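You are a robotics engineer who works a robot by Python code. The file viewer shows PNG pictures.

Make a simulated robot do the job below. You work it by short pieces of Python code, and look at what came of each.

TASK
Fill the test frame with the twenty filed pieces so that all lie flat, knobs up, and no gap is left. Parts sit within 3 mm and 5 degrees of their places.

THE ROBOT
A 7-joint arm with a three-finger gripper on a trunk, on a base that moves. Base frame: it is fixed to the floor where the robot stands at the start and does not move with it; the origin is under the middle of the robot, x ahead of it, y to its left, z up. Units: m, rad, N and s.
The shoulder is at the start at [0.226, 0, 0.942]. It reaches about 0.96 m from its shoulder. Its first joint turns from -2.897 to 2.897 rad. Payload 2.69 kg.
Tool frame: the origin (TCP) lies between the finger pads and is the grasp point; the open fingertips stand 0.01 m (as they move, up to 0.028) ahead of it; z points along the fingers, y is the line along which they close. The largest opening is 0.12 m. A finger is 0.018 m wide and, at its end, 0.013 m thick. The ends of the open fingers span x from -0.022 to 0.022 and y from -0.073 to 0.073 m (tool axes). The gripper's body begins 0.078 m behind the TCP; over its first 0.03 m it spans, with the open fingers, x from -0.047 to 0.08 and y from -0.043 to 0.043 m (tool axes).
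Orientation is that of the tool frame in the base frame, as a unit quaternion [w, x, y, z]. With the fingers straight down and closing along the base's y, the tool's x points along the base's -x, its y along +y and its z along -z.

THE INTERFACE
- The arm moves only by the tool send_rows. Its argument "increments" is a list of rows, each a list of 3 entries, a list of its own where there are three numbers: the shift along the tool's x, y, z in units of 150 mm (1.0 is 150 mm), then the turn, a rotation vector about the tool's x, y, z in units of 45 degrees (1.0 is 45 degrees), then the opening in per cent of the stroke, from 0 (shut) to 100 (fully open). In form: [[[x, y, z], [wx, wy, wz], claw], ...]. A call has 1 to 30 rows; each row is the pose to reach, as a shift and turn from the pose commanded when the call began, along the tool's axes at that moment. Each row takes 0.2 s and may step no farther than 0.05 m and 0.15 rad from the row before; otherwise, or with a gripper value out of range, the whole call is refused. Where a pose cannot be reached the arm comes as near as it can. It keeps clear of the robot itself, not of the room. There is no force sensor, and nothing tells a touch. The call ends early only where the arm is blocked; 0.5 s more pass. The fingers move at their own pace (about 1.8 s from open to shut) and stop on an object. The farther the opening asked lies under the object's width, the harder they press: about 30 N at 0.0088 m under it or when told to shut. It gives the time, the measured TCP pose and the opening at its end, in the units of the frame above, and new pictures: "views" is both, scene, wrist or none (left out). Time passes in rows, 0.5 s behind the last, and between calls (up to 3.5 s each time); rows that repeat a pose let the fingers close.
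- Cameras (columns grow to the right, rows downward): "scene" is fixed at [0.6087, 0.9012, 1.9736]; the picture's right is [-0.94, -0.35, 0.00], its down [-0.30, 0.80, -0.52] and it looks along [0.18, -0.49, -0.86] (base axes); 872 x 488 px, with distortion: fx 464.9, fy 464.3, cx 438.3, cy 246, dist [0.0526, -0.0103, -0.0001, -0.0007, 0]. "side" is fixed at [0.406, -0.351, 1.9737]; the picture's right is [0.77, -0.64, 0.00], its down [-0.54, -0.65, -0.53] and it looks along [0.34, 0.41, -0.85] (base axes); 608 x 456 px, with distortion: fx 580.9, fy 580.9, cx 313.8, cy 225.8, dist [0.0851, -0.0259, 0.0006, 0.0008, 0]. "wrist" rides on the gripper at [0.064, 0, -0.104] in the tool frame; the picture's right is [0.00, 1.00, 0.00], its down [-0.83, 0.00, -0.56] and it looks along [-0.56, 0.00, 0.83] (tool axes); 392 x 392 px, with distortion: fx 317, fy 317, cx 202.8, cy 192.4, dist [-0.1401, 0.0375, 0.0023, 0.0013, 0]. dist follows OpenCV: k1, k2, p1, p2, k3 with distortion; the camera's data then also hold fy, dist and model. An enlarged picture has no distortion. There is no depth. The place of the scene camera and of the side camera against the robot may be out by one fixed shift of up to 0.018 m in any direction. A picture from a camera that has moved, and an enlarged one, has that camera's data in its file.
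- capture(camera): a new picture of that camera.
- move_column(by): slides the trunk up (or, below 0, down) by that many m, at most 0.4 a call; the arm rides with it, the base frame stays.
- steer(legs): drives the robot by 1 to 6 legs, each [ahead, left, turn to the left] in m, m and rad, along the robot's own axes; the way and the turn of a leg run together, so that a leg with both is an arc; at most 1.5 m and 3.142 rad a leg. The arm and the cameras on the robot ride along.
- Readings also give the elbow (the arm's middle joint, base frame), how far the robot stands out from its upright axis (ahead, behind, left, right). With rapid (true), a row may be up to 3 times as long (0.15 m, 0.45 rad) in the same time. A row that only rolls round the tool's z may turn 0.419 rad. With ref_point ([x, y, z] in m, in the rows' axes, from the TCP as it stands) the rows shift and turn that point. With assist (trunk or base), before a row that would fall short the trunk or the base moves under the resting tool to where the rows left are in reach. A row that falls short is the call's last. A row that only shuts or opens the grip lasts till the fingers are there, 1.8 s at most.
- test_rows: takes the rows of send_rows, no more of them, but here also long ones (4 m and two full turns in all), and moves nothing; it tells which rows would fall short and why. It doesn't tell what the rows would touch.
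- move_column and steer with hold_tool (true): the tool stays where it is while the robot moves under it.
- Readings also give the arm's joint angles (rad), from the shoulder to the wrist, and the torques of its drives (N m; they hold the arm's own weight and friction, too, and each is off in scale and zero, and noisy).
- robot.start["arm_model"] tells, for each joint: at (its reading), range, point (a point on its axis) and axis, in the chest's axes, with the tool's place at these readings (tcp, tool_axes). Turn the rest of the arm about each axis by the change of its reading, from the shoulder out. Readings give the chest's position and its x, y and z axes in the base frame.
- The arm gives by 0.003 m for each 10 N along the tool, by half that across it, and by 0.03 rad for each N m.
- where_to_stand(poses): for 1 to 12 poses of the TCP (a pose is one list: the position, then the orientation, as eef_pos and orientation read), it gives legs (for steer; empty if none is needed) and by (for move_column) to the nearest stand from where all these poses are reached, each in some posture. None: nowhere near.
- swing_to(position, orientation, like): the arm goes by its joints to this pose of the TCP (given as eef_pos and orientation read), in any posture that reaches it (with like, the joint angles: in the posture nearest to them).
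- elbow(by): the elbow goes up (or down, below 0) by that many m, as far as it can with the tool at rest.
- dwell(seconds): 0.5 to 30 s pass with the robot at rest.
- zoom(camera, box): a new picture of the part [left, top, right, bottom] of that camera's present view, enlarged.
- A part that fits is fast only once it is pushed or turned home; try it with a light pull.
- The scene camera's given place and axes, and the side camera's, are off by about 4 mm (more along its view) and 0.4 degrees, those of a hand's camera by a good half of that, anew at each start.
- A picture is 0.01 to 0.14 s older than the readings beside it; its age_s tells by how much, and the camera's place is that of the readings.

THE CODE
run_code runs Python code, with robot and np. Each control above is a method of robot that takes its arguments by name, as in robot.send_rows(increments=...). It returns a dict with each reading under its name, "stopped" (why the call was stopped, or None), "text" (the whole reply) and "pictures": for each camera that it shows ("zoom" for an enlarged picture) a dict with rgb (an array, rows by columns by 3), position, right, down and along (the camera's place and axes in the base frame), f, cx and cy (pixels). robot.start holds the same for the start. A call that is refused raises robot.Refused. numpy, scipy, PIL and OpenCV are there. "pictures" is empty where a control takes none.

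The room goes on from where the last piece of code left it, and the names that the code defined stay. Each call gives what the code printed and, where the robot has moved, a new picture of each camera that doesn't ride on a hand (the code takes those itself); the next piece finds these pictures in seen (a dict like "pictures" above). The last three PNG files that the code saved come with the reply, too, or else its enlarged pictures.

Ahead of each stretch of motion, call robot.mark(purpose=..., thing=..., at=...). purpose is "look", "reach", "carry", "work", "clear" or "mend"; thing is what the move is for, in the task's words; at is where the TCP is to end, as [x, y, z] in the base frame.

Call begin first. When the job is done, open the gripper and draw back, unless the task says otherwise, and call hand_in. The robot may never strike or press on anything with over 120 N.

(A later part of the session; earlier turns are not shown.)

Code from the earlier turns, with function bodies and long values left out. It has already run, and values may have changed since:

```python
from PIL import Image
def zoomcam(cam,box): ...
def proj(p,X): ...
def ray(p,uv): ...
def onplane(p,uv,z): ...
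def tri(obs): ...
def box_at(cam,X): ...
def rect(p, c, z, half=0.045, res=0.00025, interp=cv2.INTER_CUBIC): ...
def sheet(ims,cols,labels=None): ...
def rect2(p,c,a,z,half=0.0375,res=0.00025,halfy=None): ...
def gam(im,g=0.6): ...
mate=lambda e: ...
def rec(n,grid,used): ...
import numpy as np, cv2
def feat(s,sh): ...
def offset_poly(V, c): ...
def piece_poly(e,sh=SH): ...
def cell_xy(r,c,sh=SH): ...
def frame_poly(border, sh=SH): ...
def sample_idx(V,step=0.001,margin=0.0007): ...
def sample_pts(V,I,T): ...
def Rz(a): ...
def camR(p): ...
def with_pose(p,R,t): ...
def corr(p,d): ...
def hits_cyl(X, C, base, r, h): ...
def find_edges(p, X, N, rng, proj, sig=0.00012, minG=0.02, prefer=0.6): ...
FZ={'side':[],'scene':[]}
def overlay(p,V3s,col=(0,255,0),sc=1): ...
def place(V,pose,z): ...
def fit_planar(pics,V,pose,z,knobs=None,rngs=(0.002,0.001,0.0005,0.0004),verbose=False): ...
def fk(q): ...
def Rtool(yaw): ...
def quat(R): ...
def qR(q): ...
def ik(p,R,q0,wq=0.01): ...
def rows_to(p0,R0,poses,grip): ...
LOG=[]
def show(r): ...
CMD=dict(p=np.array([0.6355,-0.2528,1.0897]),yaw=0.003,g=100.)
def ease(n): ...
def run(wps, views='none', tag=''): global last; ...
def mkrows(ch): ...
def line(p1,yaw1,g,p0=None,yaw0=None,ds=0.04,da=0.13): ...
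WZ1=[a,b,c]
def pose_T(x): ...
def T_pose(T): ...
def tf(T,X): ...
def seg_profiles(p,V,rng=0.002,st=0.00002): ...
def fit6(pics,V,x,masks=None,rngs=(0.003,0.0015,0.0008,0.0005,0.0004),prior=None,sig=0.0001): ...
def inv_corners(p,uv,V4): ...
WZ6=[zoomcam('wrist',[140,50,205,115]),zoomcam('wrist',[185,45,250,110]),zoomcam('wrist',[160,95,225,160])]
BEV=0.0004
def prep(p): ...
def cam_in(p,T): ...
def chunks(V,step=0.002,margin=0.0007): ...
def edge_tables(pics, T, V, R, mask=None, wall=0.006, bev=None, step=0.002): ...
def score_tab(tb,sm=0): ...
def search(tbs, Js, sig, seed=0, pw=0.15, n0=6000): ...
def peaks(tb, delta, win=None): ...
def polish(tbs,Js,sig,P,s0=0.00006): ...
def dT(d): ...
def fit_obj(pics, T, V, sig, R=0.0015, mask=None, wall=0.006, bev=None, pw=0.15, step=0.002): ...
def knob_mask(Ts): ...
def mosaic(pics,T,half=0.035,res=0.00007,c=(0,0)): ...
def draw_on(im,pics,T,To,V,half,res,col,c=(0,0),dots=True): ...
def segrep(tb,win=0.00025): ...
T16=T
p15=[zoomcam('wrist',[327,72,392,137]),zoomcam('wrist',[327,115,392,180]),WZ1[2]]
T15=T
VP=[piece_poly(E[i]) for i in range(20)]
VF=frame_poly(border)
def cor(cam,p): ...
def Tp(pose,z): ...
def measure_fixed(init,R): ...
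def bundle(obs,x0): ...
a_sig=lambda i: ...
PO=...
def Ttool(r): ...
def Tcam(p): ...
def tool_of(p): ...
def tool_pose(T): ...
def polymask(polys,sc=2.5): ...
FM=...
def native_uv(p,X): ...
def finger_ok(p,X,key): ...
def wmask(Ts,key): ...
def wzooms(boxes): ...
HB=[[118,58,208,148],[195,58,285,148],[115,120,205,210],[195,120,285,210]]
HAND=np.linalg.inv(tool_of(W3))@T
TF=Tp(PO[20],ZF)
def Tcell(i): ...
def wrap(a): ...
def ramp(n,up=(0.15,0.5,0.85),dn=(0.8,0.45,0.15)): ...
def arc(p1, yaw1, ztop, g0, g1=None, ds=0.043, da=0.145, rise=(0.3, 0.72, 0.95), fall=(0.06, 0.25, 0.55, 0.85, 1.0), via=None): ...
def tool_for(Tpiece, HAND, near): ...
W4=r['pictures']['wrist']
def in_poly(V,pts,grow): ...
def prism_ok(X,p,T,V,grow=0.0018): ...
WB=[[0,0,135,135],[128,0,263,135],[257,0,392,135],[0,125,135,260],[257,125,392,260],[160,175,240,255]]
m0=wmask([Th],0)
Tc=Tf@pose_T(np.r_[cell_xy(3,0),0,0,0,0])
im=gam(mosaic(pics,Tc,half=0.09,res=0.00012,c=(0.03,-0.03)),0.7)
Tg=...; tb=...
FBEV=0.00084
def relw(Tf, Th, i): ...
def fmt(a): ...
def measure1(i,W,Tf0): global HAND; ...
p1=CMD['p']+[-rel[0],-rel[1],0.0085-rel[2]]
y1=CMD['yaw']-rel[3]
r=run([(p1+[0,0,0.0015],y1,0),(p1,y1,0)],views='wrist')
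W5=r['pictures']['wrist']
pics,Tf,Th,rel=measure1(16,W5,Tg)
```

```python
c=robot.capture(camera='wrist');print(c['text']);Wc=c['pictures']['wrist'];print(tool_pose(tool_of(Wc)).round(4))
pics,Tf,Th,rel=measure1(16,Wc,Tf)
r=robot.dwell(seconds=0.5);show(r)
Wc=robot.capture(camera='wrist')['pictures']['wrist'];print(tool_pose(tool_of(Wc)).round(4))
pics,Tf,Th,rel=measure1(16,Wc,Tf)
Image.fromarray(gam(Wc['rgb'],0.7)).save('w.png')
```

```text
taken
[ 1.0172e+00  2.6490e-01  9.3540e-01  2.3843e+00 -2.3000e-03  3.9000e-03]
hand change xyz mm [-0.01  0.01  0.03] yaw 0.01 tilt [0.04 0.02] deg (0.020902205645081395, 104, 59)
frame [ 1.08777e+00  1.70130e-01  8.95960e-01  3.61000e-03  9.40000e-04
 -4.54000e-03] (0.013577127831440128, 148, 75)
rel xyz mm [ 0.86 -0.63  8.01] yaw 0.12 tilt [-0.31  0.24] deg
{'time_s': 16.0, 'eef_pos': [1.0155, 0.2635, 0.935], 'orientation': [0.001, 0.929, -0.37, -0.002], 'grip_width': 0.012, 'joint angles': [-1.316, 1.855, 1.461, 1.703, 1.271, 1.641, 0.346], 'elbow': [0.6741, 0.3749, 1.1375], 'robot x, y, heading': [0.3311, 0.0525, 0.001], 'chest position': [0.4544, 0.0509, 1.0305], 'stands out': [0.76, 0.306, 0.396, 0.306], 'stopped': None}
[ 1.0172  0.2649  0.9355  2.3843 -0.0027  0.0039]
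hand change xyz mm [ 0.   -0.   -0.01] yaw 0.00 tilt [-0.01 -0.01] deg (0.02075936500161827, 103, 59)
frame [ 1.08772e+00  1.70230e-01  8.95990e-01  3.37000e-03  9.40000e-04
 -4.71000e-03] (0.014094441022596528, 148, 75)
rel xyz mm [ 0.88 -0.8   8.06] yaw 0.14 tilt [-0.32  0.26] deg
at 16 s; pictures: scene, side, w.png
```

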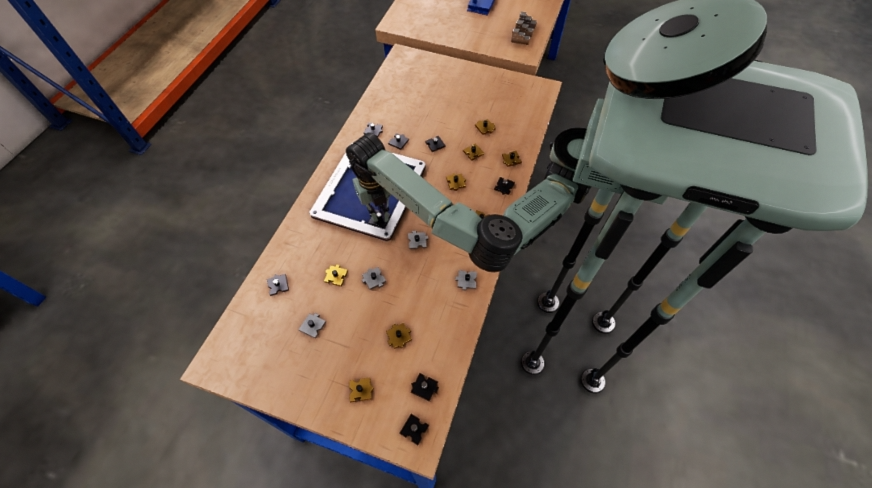

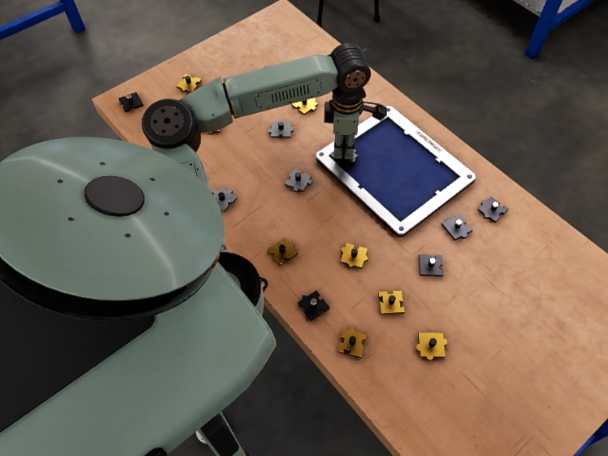

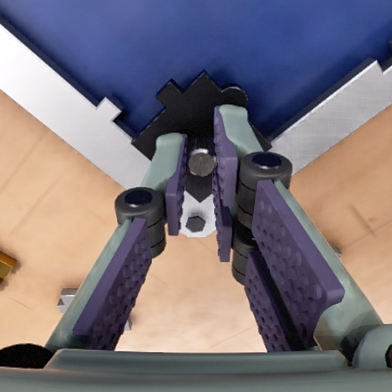

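```python
RESP=[]
def corr_move(rel,z,rows=(0.5,1.0),gain=1.0,g=0):
    p0=CMD['p'].copy();d=np.array([-rel[0]*gain,-rel[1]*gain,z-rel[2]]);y1=CMD['yaw']-rel[3]
    r=run([(p0+d*[1,1,a],y1,g) for a in rows],views='wrist')
    return r,d
r,d=corr_move(rel,0.0025,rows=(0.1,0.6,1));show(r);rel0=rel
W6=r['pictures']['wrist']
pics,Tf,Th,rel=measure1(16,W6,Tf);print('asked',(d*1e3).round(2),'got',((rel-rel0)[:3]*1e3).round(2))
Image.fromarray(gam(W6['rgb'],0.7)).save('w.png')
```

```text
{'time_s': 16.9, 'eef_pos': [1.0145, 0.2658, 0.9297], 'orientation': [0.002, 0.929, -0.37, 0.0], 'grip_width': 0.012, 'joint angles': [-1.325, 1.847, 1.464, 1.712, 1.278, 1.632, 0.349], 'elbow': [0.6713, 0.3793, 1.1338], 'robot x, y, heading': [0.3311, 0.0525, 0.001], 'chest position': [0.4544, 0.0508, 1.0305], 'stands out': [0.758, 0.306, 0.397, 0.306], 'stopped': None}
hand change xyz mm [ 0.08 -0.05  0.04] yaw -0.03 tilt [-0.23 -0.43] deg (0.020286035282560996, 105, 58)
frame [ 1.08916e+00  1.70190e-01  8.97050e-01  2.29000e-03  1.70000e-04
 -5.11000e-03] (0.013935387586311705, 143, 73)
rel xyz mm [-0.35  0.4   3.25] yaw 0.02 tilt [-0.23  0.51] deg
asked [-0.88  0.8  -5.56] got [-1.23  1.2  -4.81]
at 17 s; pictures: scene, side, w.png
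```

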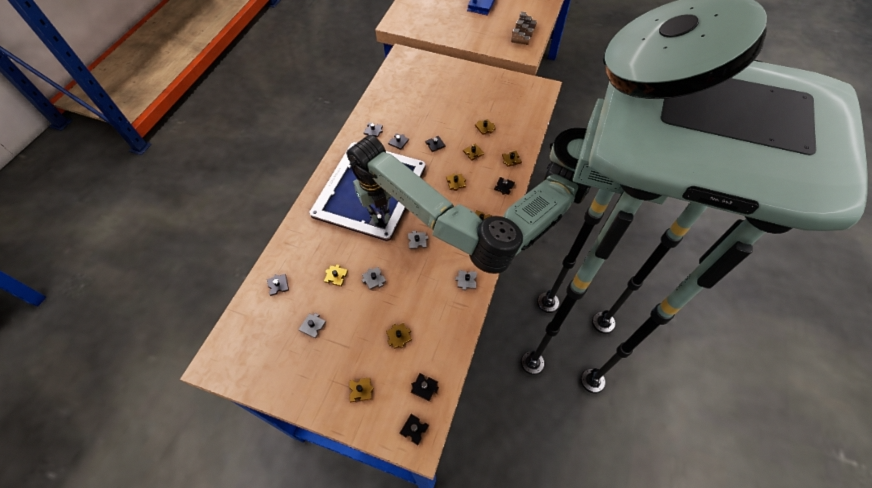

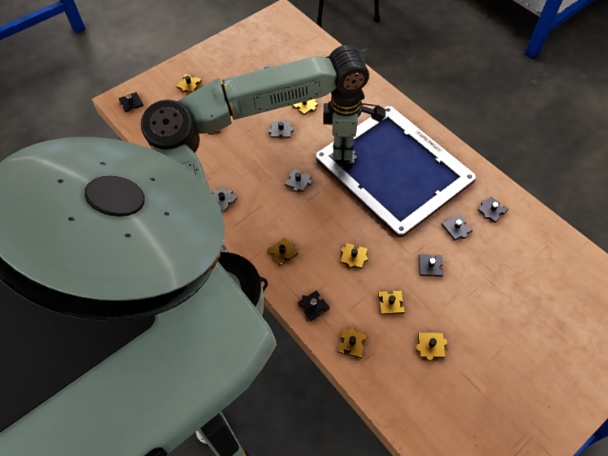

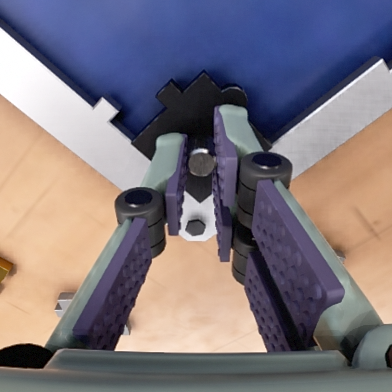

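```python
r,d=corr_move(rel,-0.0004,rows=(0.5,1));show(r);rel0=rel
W7=r['pictures']['wrist']
pics,Tf,Th,rel=measure1(16,W7,Tf);print('asked',(d*1e3).round(2),'got',((rel-rel0)[:3]*1e3).round(2))
print(r['joint torques'],[l[2]['joint torques'] for l in LOG[-4:-1]])
Image.fromarray(gam(W7['rgb'],0.7)).save('w.png')
```

```text
{'time_s': 17.5, 'eef_pos': [1.014, 0.2656, 0.9266], 'orientation': [0.002, 0.929, -0.37, -0.001], 'grip_width': 0.012, 'joint angles': [-1.321, 1.845, 1.47, 1.714, 1.281, 1.63, 0.346], 'elbow': [0.6703, 0.3763, 1.1316], 'robot x, y, heading': [0.3311, 0.0525, 0.001], 'chest position': [0.4542, 0.0509, 1.0306], 'stands out': [0.758, 0.306, 0.397, 0.306], 'stopped': None}
hand change xyz mm [-0.01 -0.01 -0.05] yaw 0.03 tilt [0.09 0.33] deg (0.024504208875824576, 116, 58)
code21:11: RuntimeWarning: invalid value encountered in cast
  uv=np.round((native_uv(p,X)+0.5)*2.5-0.5).astype(int)
frame [ 1.08737e+00  1.69350e-01  8.96810e-01  2.23000e-03  1.10000e-04
 -4.13000e-03] (0.014095598966831482, 138, 71)
rel xyz mm [-0.33  0.36  0.53] yaw 0.11 tilt [-0.17  0.3 ] deg
asked [ 0.35 -0.4  -3.65] got [ 0.03 -0.05 -2.72]
[-0.94, 12.0, -9.58, -2.42, 0.12, 0.09, -0.15] [[-0.91, 12.62, -10.67, -2.8, 0.11, 0.0, -0.06], [0.02, 12.64, -10.51, -2.88, 0.12, -0.04, -0.1], [-1.45, 12.09, -9.82, -2.91, 0.38, 0.48, -0.04]]
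at 17 s; pictures: scene, side, w.png
```

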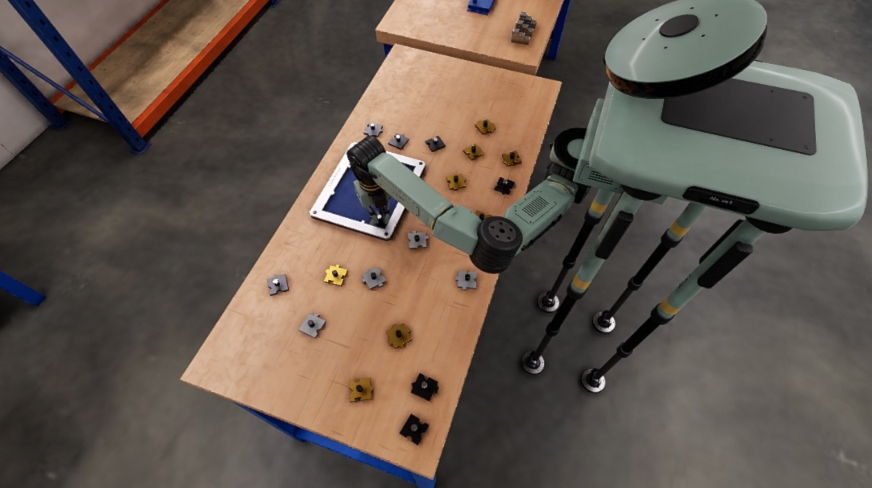

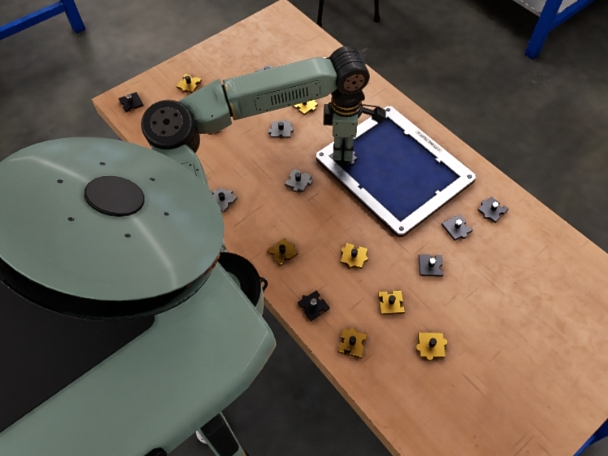

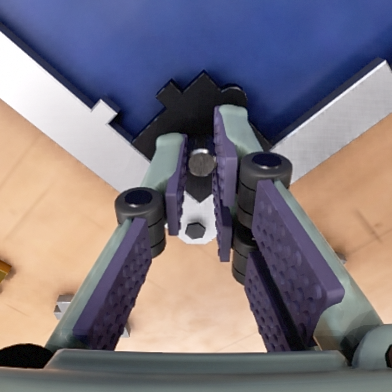

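```python
zz=wzooms([[112,105,177,170],[230,105,295,170],[165,160,230,225]])
Image.fromarray(np.hstack([cv2.resize(gam(z['rgb'],0.55),(700,700),interpolation=cv2.INTER_CUBIC) for z in zz])).save('a.png')
Tc=Tf@pose_T(np.r_[cell_xy(3,0),0,0,0,0])
im=gam(mosaic(pics+zz,Tc,half=0.04,res=0.00006),0.55)
draw_on(im,pics,Tc,Tf,VF,0.04,0.00006,(255,0,0));draw_on(im,pics,Tc,Th,VP[16],0.04,0.00006,(0,255,0))
Image.fromarray(im).save('b.png')
s1=zoomcam('side',box_at('side',Tc[:3,3]));s2=zoomcam('scene',box_at('scene',Tc[:3,3]))
Image.fromarray(np.hstack([gam(s1['rgb'][:454],0.7),gam(s2['rgb'][:454],0.7)])).save('c.png')
```

```text
at 17 s; pictures: b.png, c.png
```

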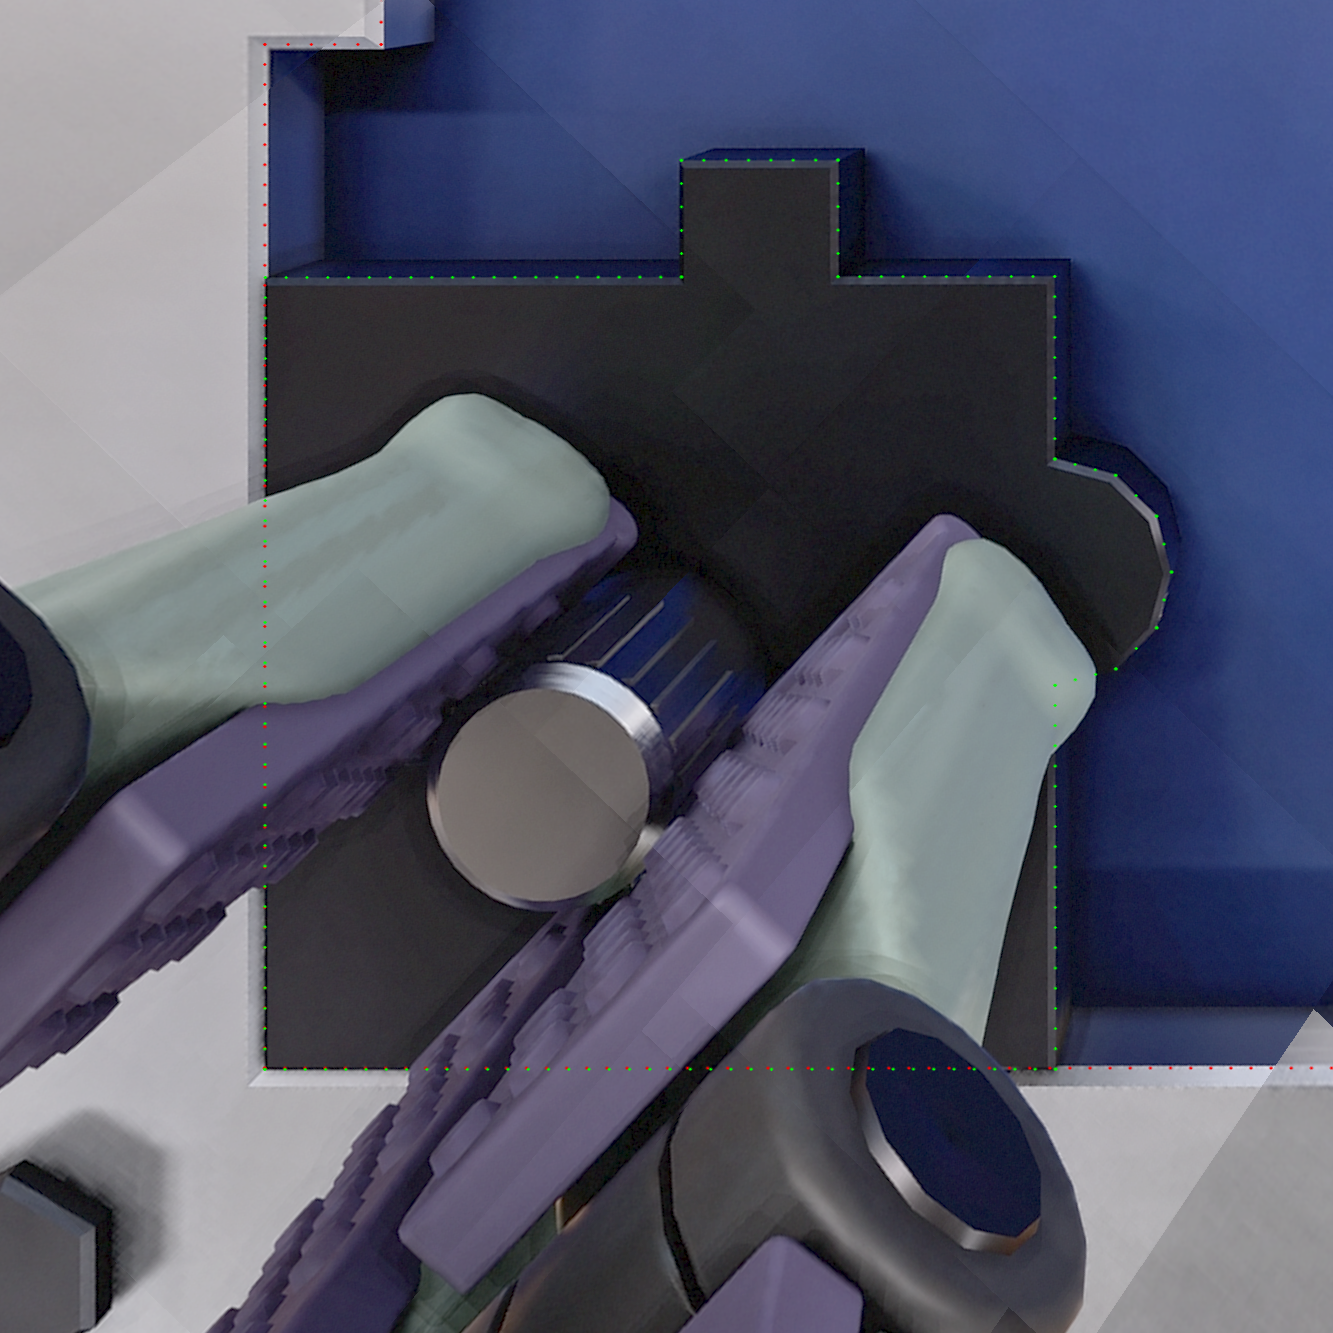

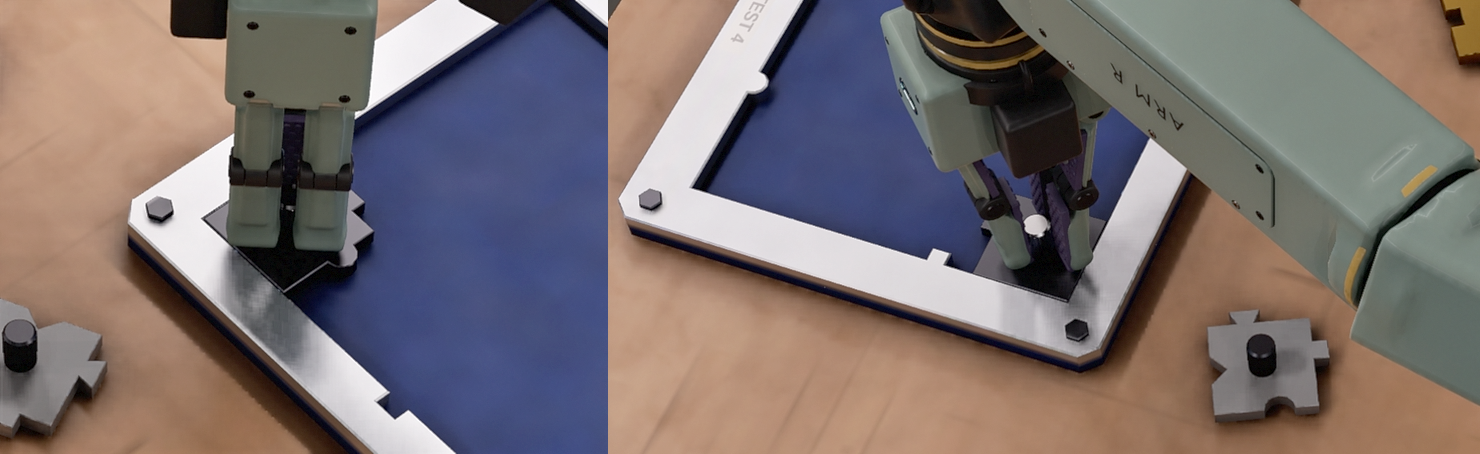

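```python
import warnings;warnings.filterwarnings('ignore')
r,d=corr_move(rel,-0.0002,rows=(0.3,1));show(r);rel0=rel
W8=r['pictures']['wrist']
pics,Tf,Th,rel=measure1(16,W8,Tf);print('asked',(d*1e3).round(2),'got',((rel-rel0)[:3]*1e3).round(2))
print(r['joint torques'])
Image.fromarray(gam(W8['rgb'],0.7)).save('w.png')
```

```text
{'time_s': 18.0, 'eef_pos': [1.0139, 0.2655, 0.9264], 'orientation': [0.0, 0.928, -0.373, 0.0], 'grip_width': 0.012, 'joint angles': [-1.323, 1.845, 1.47, 1.717, 1.285, 1.628, 0.351], 'elbow': [0.6703, 0.3763, 1.1316], 'robot x, y, heading': [0.3311, 0.0525, 0.001], 'chest position': [0.4541, 0.0509, 1.0306], 'stands out': [0.758, 0.306, 0.397, 0.306], 'stopped': None}
hand change xyz mm [-0.04  0.    0.34] yaw 0.41 tilt [-0.39  0.28] deg (0.02610795223784398, 108, 59)
frame [ 1.08781e+00  1.69480e-01  8.95540e-01  1.88000e-03 -6.80000e-04
 -3.67000e-03] (0.014055122318908353, 139, 71)
rel xyz mm [-0.32  0.32  0.73] yaw 0.03 tilt [ 0.31 -0.12] deg
asked [ 0.33 -0.36 -0.73] got [ 0.   -0.03  0.2 ]
[-0.63, 12.37, -9.29, -2.06, 0.03, 0.1, -0.15]
at 18 s; pictures: scene, side, w.png
```

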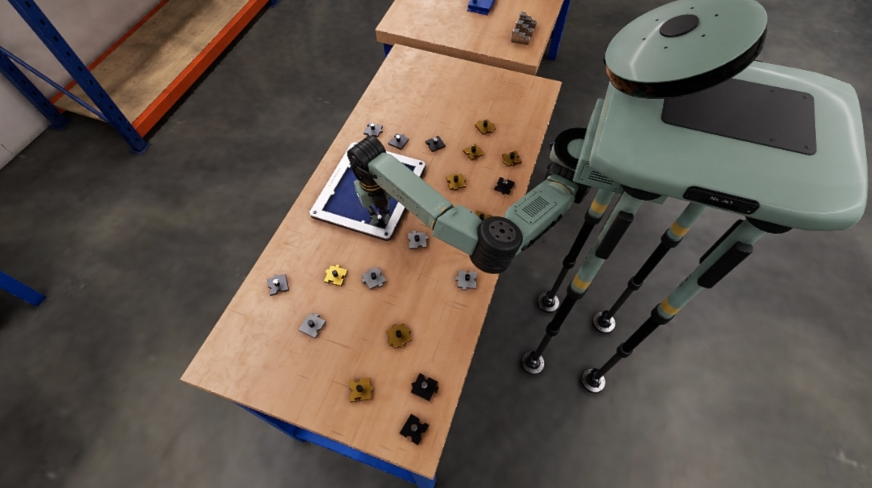

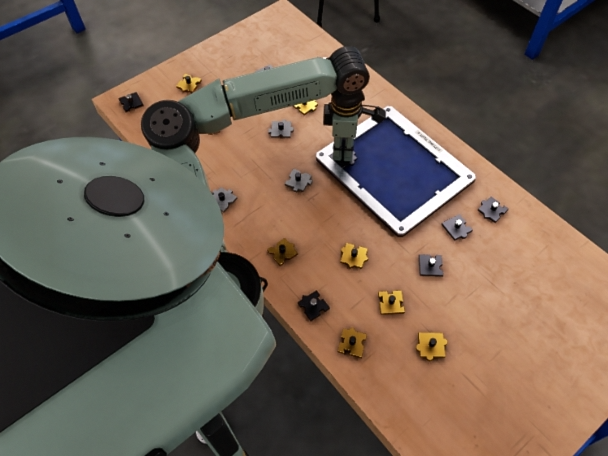

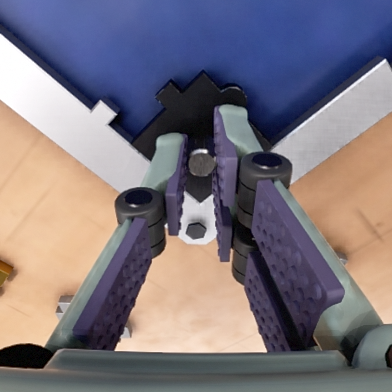

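```python
zz=wzooms([[112,100,177,165],[232,105,297,170],[165,160,230,225],[85,80,150,145],[150,62,215,127],[200,62,265,127]])
Tc=Tf@pose_T(np.r_[cell_xy(3,0),0,0,0,0])
ims=[]
for c in ((0.026,0.022),(-0.022,-0.026),(-0.024,0.024)):
    im=mosaic(zz[:3],Tc,half=0.006,res=0.00002,c=c).astype(float)
    im=(255*np.clip(im/255,0,1)**0.4).astype(np.uint8);ims.append(im)
Image.fromarray(np.hstack(ims)).save('a.png')
def walldepth(pics,T,V,mask,bev,lo=0.005,hi=0.009):
    tb=edge_tables(pics,T,V,0.001,mask,wall=0.009,bev=bev)
    C=T[:3,:3].T@(pics[0]['position']-T[:3,3]);dd=np.arange(lo,hi,0.00002)
    for i in np.unique(tb['si']):
        u=(tb['si']==i)&(tb['k']>0.1)
        if u.sum()<2: continue
        sc=sum(np.interp(k*dd*C[2]/(C[2]+dd),tb['s'],G) for k,G in zip(tb['k'][u],tb['G'][u]))/u.sum()
        print('  seg',i,int(u.sum()),tb['k'][u].mean().round(2),'depth',round(dd[sc.argmax()]*1e3,2),round(sc.max(),4))
m0=wmask([Th],0)
print('frame');walldepth(pics+zz,Tf,VF,lambda X,N,p:m0(X,N,p)&prism_ok(X,p,Th,VP[16]),FBEV)
print('piece');walldepth(pics+zz,Th,VP[16],m0,BEV)
print('piece 15 on table');walldepth(p15,T15,VP[15],knob_mask([T15]),BEV)
print('piece 16 on table');walldepth(WZ6,T16,VP[16],knob_mask([T16]),BEV)
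T,Cv,st,tb=fit_obj(pics+zz,Th,VP[16],[.0005,.0005,.0005,.01,.01,.02],R=0.0008,mask=m0,wall=0.007);print(fmt(relw(Tf,T,16)),st);segrep(tb)
T,Cv,st,tb=fit_obj(pics+zz,Tf,VF,[.002,.002,.001,.004,.004,.006],R=0.0008,mask=lambda X,N,p:m0(X,N,p)&prism_ok(X,p,Th,VP[16]),wall=0.007,bev=FBEV);print(fmt(relw(T,Th,16)),st);segrep(tb)
```

```text
frame
  seg 8 30 0.52 depth 7.88 0.0419
  seg 9 6 0.51 depth 7.94 0.0337
  seg 11 4 0.46 depth 7.9 0.047
  seg 13 23 0.51 depth 7.88 0.0529
piece
  seg 1 7 0.15 depth 5.96 0.0111
  seg 8 5 0.15 depth 6.14 0.0149
  seg 9 6 0.17 depth 7.0 0.0547
  seg 10 3 0.25 depth 7.74 0.013
  seg 11 4 0.12 depth 6.52 0.0868
  seg 13 12 0.17 depth 7.16 0.0427
piece 15 on table
  seg 14 23 0.61 depth 7.18 0.0919
piece 16 on table
  seg 1 11 0.12 depth 5.46 0.0421
  seg 8 5 0.12 depth 5.02 0.0333
  seg 9 6 0.12 depth 5.74 0.044
  seg 10 3 0.18 depth 6.42 0.0292
  seg 13 12 0.12 depth 7.52 0.0889
xyz mm [-0.3   0.32  0.77] yaw -0.02 tilt [ 0.32 -0.35] deg (0.028832774689107242, 116, 59)
   0 4 -0.52 [(0.137, 1.0), (-0.054, 1.0)]
   1 7 0.15 [(0.005, 1.0), (0.016, 1.0)]
   3 1 -0.16 [(0.027, 1.0), (0.037, 1.0)]
   4 1 0.02 [(-0.024, 1.0), (0.057, 1.0)]
   5 1 0.17 [(-0.052, 1.0), (-0.037, 1.0)]
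   6 1 0.27 [(-0.046, 1.0), (-0.026, 1.0)]
   7 1 0.28 [(-0.002, 1.0), (0.012, 1.0)]
   8 5 0.15 [(-0.007, 1.0), (-0.006, 1.0)]
   9 6 0.17 [(-0.012, 1.0), (-0.011, 1.0)]
   10 3 0.25 [(0.074, 1.0), (0.075, 1.0)]
   11 4 0.12 [(-0.05, 1.0), (-0.048, 1.0)]
   12 3 -0.32 [(0.055, 1.0), (0.043, 1.0)]
   13 12 0.17 [(0.007, 1.0), (0.003, 1.0)]
   14 10 -0.5 [(0.005, 1.0), (-0.194, 1.0)]
xyz mm [-0.25  0.31  0.79] yaw -0.00 tilt [ 0.3  -0.18] deg (0.016716067093581807, 139, 71)
   7 2 -0.3 [(-0.009, 1.0), (-0.002, 1.0)]
   8 30 0.52 [(-0.003, 0.98), (-0.013, 1.0)]
   9 6 0.51 [(0.017, 1.0), (-0.024, 1.0)]
   10 3 -0.06 [(0.162, 0.14), (0.121, 0.68)]
   11 4 0.46 [(0.004, 1.0), (-0.038, 1.0)]
   12 3 -0.01 [(-0.067, 1.0), (-0.093, 1.0)]
   13 23 0.51 [(0.004, 1.0), (-0.004, 1.0)]
at 18 s; pictures: a.png
```

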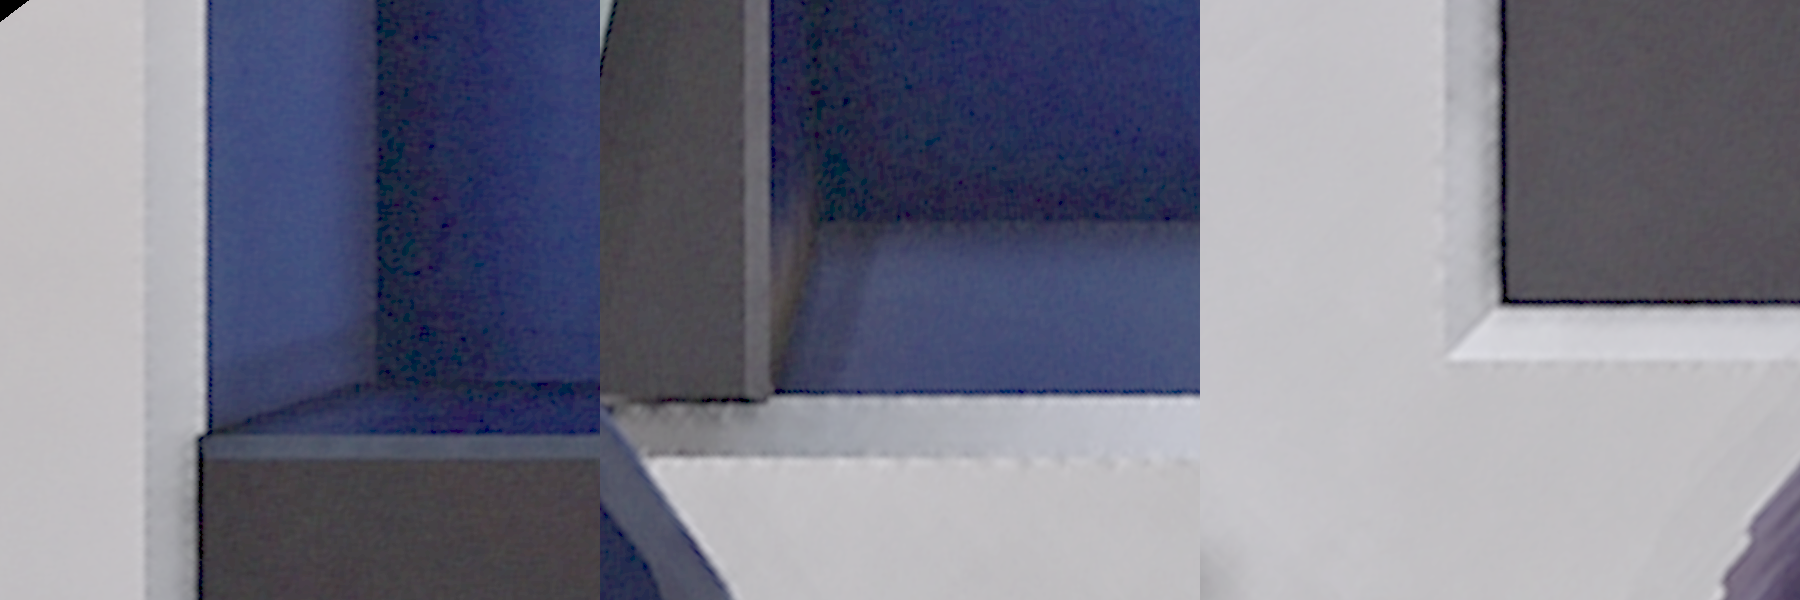

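```python
for cam in ('side','scene'):
    Tg=TF
    for R_ in (0.0015,0.001):
        Tg,Cv,st,tb=fit_obj([cor(cam,p) for p in FZ[cam]],Tg,VF,[.002,.002,1e-5,1e-5,1e-5,.02],R=R_,wall=0.008,bev=FBEV)
    print(cam,T_pose(Tg).round(5),st)
    z=cor(cam,zoomcam(cam,box_at(cam,Tc[:3,3])))
    Tq=Tg@pose_T(np.r_[cell_xy(3,0),0,0,0,0])
    im=gam(mosaic([z],Tq,half=0.04,res=0.00008),0.55)
    draw_on(im,[z],Tq,Tg,VF,0.04,0.00008,(255,0,0));draw_on(im,[z],Tq,Tg@Tcell(16),VP[16],0.04,0.00008,(0,255,0))
    Image.fromarray(im).save(cam+'_c.png')
```

```text
side [ 1.089    0.16615  0.89667  0.00635 -0.       0.     ] (0.07158033118031173, 430, 451)
scene [1.0888  0.16587 0.89667 0.00663 0.      0.     ] (0.0829994087818486, 470, 451)
at 18 s; pictures: side_c.png, scene_c.png
```

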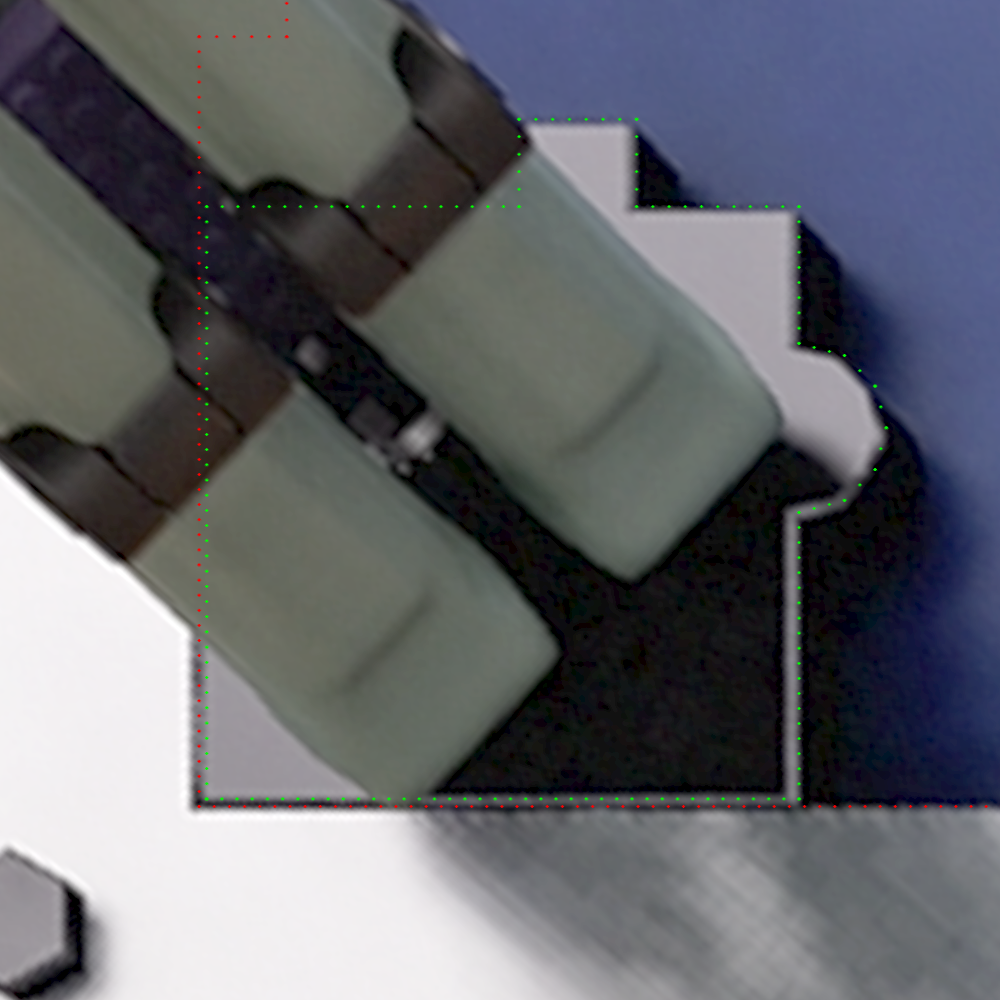

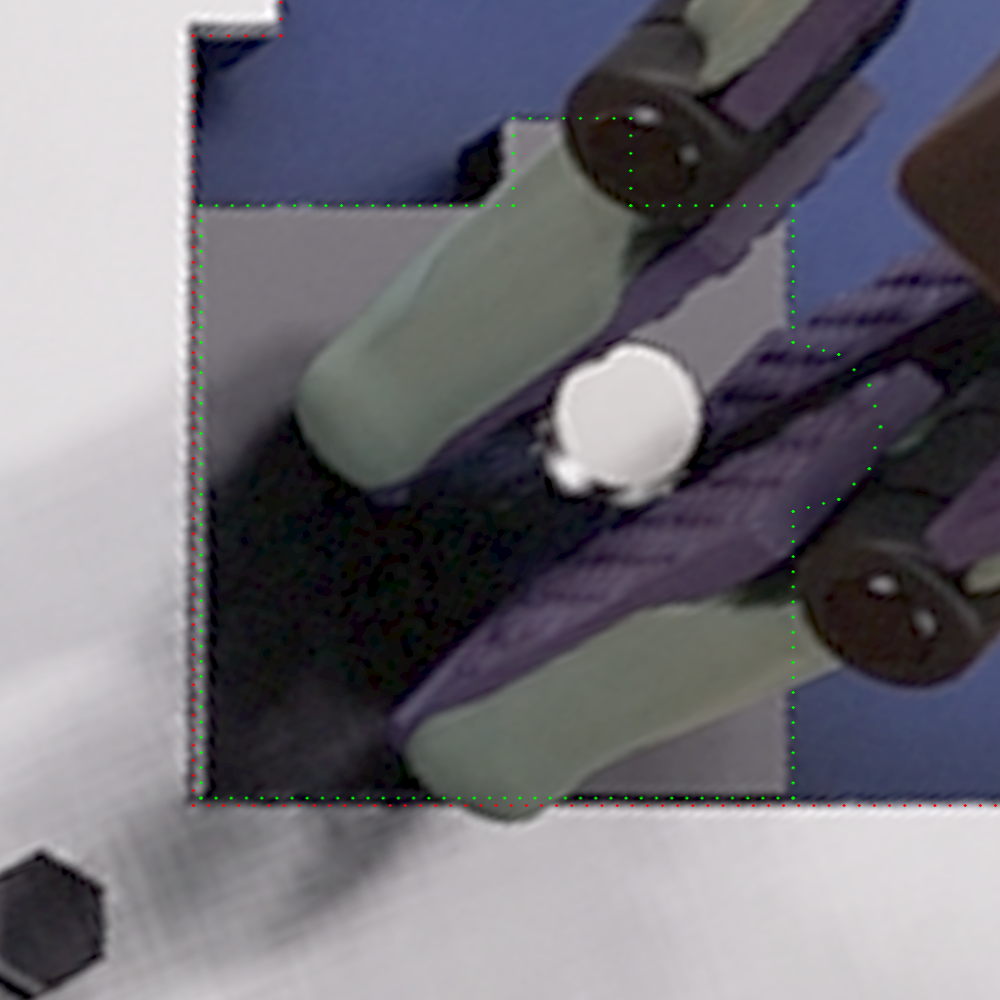

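```python
robot.mark(purpose='clear',thing='filed corner piece in the test frame',at=(CMD['p']+[0,0,0.03]).round(4).tolist())
r=run([(CMD['p'],CMD['yaw'],22)],views='wrist');show(r)
W9=r['pictures']['wrist']
FM[22]=FM[25]|np.roll(FM[25],12,1)*(np.arange(980)[None]<500)|np.roll(FM[25],-12,1)*(np.arange(980)[None]>500)
FM[22]=FM[22].astype(np.uint8)
pics=wzooms(HB+WB);Th=tool_of(W9)@HAND
for R_ in (0.0015,0.0008):
    Th,Cv,st,tb=fit_obj(pics,Th,VP[16],[.0005,.0005,.0005,.01,.01,.02],R=R_,mask=wmask([Th],22),wall=0.0072)
print(st,np.sqrt(np.diag(Cv)).round(5));segrep(tb)
m0=wmask([Th],22)
for R_ in (0.004,0.0015,0.0008):
    Tf,Cv,st,tb=fit_obj(pics,Tf,VF,[.002,.002,.001,.004,.004,.006],R=R_,mask=lambda X,N,p:m0(X,N,p)&prism_ok(X,p,Th,VP[16]),wall=0.008,bev=FBEV)
print(T_pose(Tf).round(5),st,np.sqrt(np.diag(Cv)).round(5),fmt(relw(Tf,Th,16)))
Image.fromarray(gam(W9['rgb'],0.7)).resize((784,784),Image.BICUBIC).save('w.png')
```

```text
{'time_s': 18.8, 'eef_pos': [1.0155, 0.265, 0.9259], 'orientation': [0.0, 0.928, -0.373, 0.0], 'grip_width': 0.0266, 'joint angles': [-1.323, 1.841, 1.471, 1.719, 1.286, 1.625, 0.349], 'elbow': [0.6713, 0.38, 1.1331], 'robot x, y, heading': [0.3311, 0.0525, 0.001], 'chest position': [0.4543, 0.0509, 1.0305], 'stands out': [0.758, 0.306, 0.398, 0.306], 'stopped': None}
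(0.028265639509250224, 87, 48) [6.00e-05 7.00e-05 2.30e-04 5.25e-03 5.08e-03 1.21e-03]
   0 8 -0.52 [(0.06, 0.87), (0.058, 1.0)]
   4 1 0.02 [(0.094, 1.0), (0.204, 1.0)]
   5 1 0.17 [(-0.004, 1.0), (0.026, 1.0)]
   6 1 0.26 [(-0.057, 1.0), (-0.032, 1.0)]
   7 1 0.27 [(-0.063, 1.0), (-0.041, 1.0)]
   8 5 0.15 [(0.014, 1.0), (0.024, 1.0)]
   9 6 0.16 [(-0.01, 1.0), (0.014, 1.0)]
   10 3 0.25 [(-0.036, 1.0), (-0.03, 1.0)]
   11 4 0.11 [(0.023, 1.0), (0.03, 1.0)]
   12 3 -0.32 [(0.235, 0.67), (0.141, 1.0)]
   13 6 0.16 [(0.018, 1.0), (0.033, 1.0)]
   14 9 -0.5 [(0.142, 1.0), (0.021, 1.0)]
[ 1.08769e+00  1.69890e-01  8.96690e-01  2.83000e-03 -3.40000e-04
 -3.41000e-03] (0.013389060935145034, 132, 67) [0.00013 0.00015 0.00019 0.00281 0.00263 0.00117] xyz mm [-0.48  0.54 -0.05] yaw -0.06 tilt [0.63 0.44] deg
at 19 s; pictures: scene, side, w.png
```

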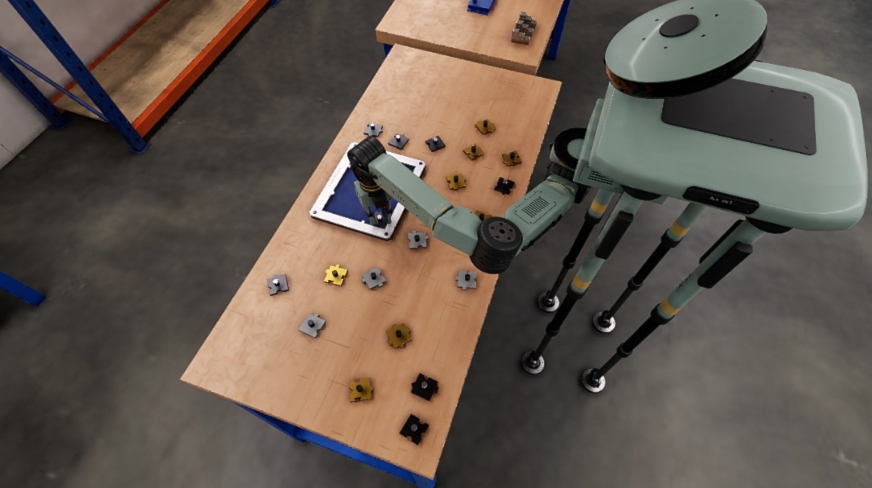

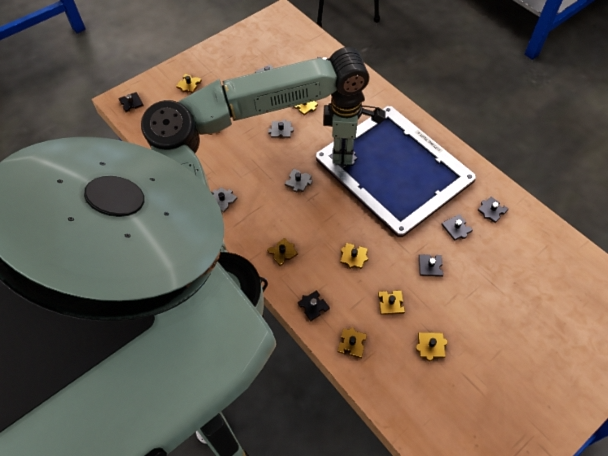

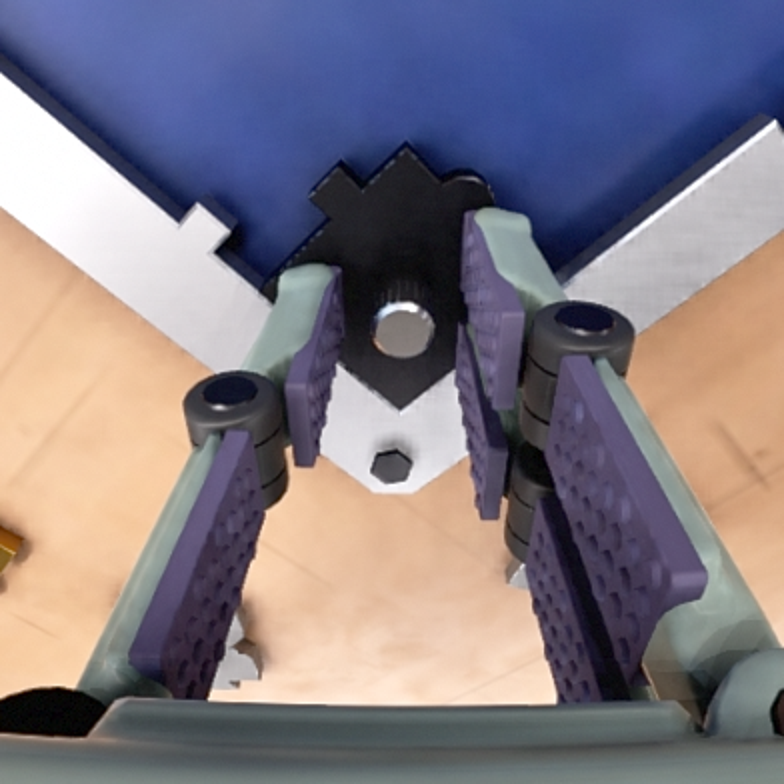

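```python
src=open('lib3.py').read()
src=src.replace("wk=np.stack([0.8+0*k,1+0*k,0.5*((k*wall>0.0007)&(k*wall<0.006))],1)",
 "res_ok=(sk[:,1]-sk[:,0])>3.2*px\n    wk=np.stack([np.where(res_ok,0.8,0.0),np.where(res_ok,1.0,1.3),0.5*((k*wall>0.0007)&(k*wall<0.006))],1)")
src=src.replace("g=M[r,j];out.append((o-tb['sk'][:,k],np.clip((g-0.006)/0.02,0,1)))",
 "g=M[r,j];out.append((o-tb['sk'][:,k],np.clip((g-0.006)/0.02,0,1)*(tb['wk'][:,k]>0)*np.where(tb['wk'][:,0]>0,1,0.6)))")
src=src.replace("sk=np.stack([-bev+0*k,k*bev,k*wall],1)","sk=np.stack([-bev+0*k,np.maximum(k,-1)*bev,k*wall*C[2]/(C[2]+wall)],1)")
open('lib3.py','w').write(src);exec(src)
for nm,(pp,T0,i,key) in {'released':(pics,Th,16,22),'table':(WZ1[:2]+WZ6,T16,16,25),'15':(p15,T15,15,25)}.items():
    T=T0
    for R_ in (0.0012,0.0008):
        T,Cv,st,tb=fit_obj(pp,T,VP[i],[.0005,.0005,.001,.004,.004,.02],R=R_,mask=wmask([T0],key),wall=0.0072)
    print(nm,fmt(T_pose(np.linalg.inv(T0)@T)),st)
    if nm=='released': print(fmt(relw(Tf,T,16)));segrep(tb)
def q70(xy,sh):
    d=np.array(xy)-sh;return 3.04+np.arctan2(d[1],d[0])-np.arccos(min(np.linalg.norm(d)/0.715,1))
def cellw(i): return (TF@Tcell(i))[:3,3]
def delta(i): return wrap(T_pose(TF@Tcell(i))[3]-PO[i,2])
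def plan(todo,sh,p0,y0,prec=(),lim=2.6):
    import itertools
    Y=np.radians(np.arange(-120,400,6));best={}
    def cost(a,ya,b,yb):
        d=np.linalg.norm(np.array(a[:2])-b[:2])/0.043;r=np.abs(ya-yb)/0.145
        return np.maximum(d,r)+0.25*r
    opt={}
    for i in todo:
        o=[]
        for D in (delta(i),delta(i)+2*np.pi,delta(i)-2*np.pi):
            if abs(D)>3.6: continue
            u=(np.abs(q70(cellw(i)[:2],sh)-Y)<lim)&(np.abs(q70(PO[i,:2],sh)-(Y-D))<lim)
            o+=[(y-D,y,cost(PO[i],0,cellw(i),D)) for y in Y[u]]
        opt[i]=np.array(o)
    cur={(frozenset(),None):(np.zeros(1),[[]],np.array([y0]))}
    for step in range(len(todo)):
        nxt={}
        for (S,l),(c,paths,ys) in cur.items():
            a=p0 if l is None else cellw(l)
            for i in todo:
                if i in S or any(b==i and aa in todo and aa not in S for aa,b in prec): continue
                M=c[:,None]+cost(a,ys[:,None],PO[i],opt[i][None,:,0])+opt[i][None,:,2]
                j=M.argmin(0);cc=M.min(0);k=(S|{i},i)
                if k not in nxt: nxt[k]=(np.full(len(cc),1e9),[None]*len(cc),opt[i][:,1])
                for m in np.nonzero(cc<nxt[k][0])[0]:
                    nxt[k][0][m]=cc[m];nxt[k][1][m]=paths[j[m]]+[(i,opt[i][m,0],opt[i][m,1])]
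        cur=nxt
    k=min(cur,key=lambda k:cur[k][0].min());return cur[k][1][cur[k][0].argmin()],cur[k][0].min()
SHA=np.array([0.5544,0.051])
PLAN,c=plan([15,17,8,18,19,13,9,11],SHA,CMD['p'],CMD['yaw'],prec=[(15,17),(15,8),(18,19),(13,9),(9,11),(15,13),(18,13)])
print(c,[(i,round(np.degrees(a)),round(np.degrees(b))) for i,a,b in PLAN])
```

```text
released xyz mm [0.01 0.06 0.  ] yaw 0.12 tilt [0.18 0.02] deg (0.0215365455845901, 76, 48)
xyz mm [-0.49  0.48 -0.05] yaw 0.07 tilt [0.45 0.42] deg
   0 8 -0.52 [(0.179, 0.0), (0.019, 0.6)]
   4 1 0.02 [(0.071, 1.0), (0.183, 1.0)]
   5 1 0.17 [(-0.022, 1.0), (0.008, 1.0)]
   6 1 0.26 [(-0.062, 1.0), (-0.041, 1.0)]
   7 1 0.27 [(-0.061, 1.0), (-0.041, 1.0)]
   8 5 0.15 [(0.0, 1.0), (0.01, 1.0)]
   9 6 0.16 [(-0.019, 1.0), (0.006, 1.0)]
   10 3 0.25 [(-0.03, 1.0), (-0.026, 1.0)]
   11 4 0.11 [(0.006, 1.0), (0.012, 1.0)]
   12 3 -0.32 [(0.221, 0.0), (0.219, 0.6)]
   13 6 0.16 [(0.008, 1.0), (0.022, 1.0)]
   14 9 -0.5 [(0.158, 0.0), (-0.04, 0.6)]
table xyz mm [-0.01  0.    0.04] yaw -0.02 tilt [0.02 0.03] deg (0.02215443032918289, 125, 85)
15 xyz mm [-0.03  0.05 -0.08] yaw 0.01 tilt [-0.01  0.03] deg (0.02763420493689116, 81, 57)
180.03099843827084 [(15, 162, 24), (18, 26, 216), (19, 215, 210), (13, 209, 156), (17, 157, 198), (8, 200, 84), (9, 86, 252), (11, 254, 222)]
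at 19 s; pictures: none, as the robot has not moved
```

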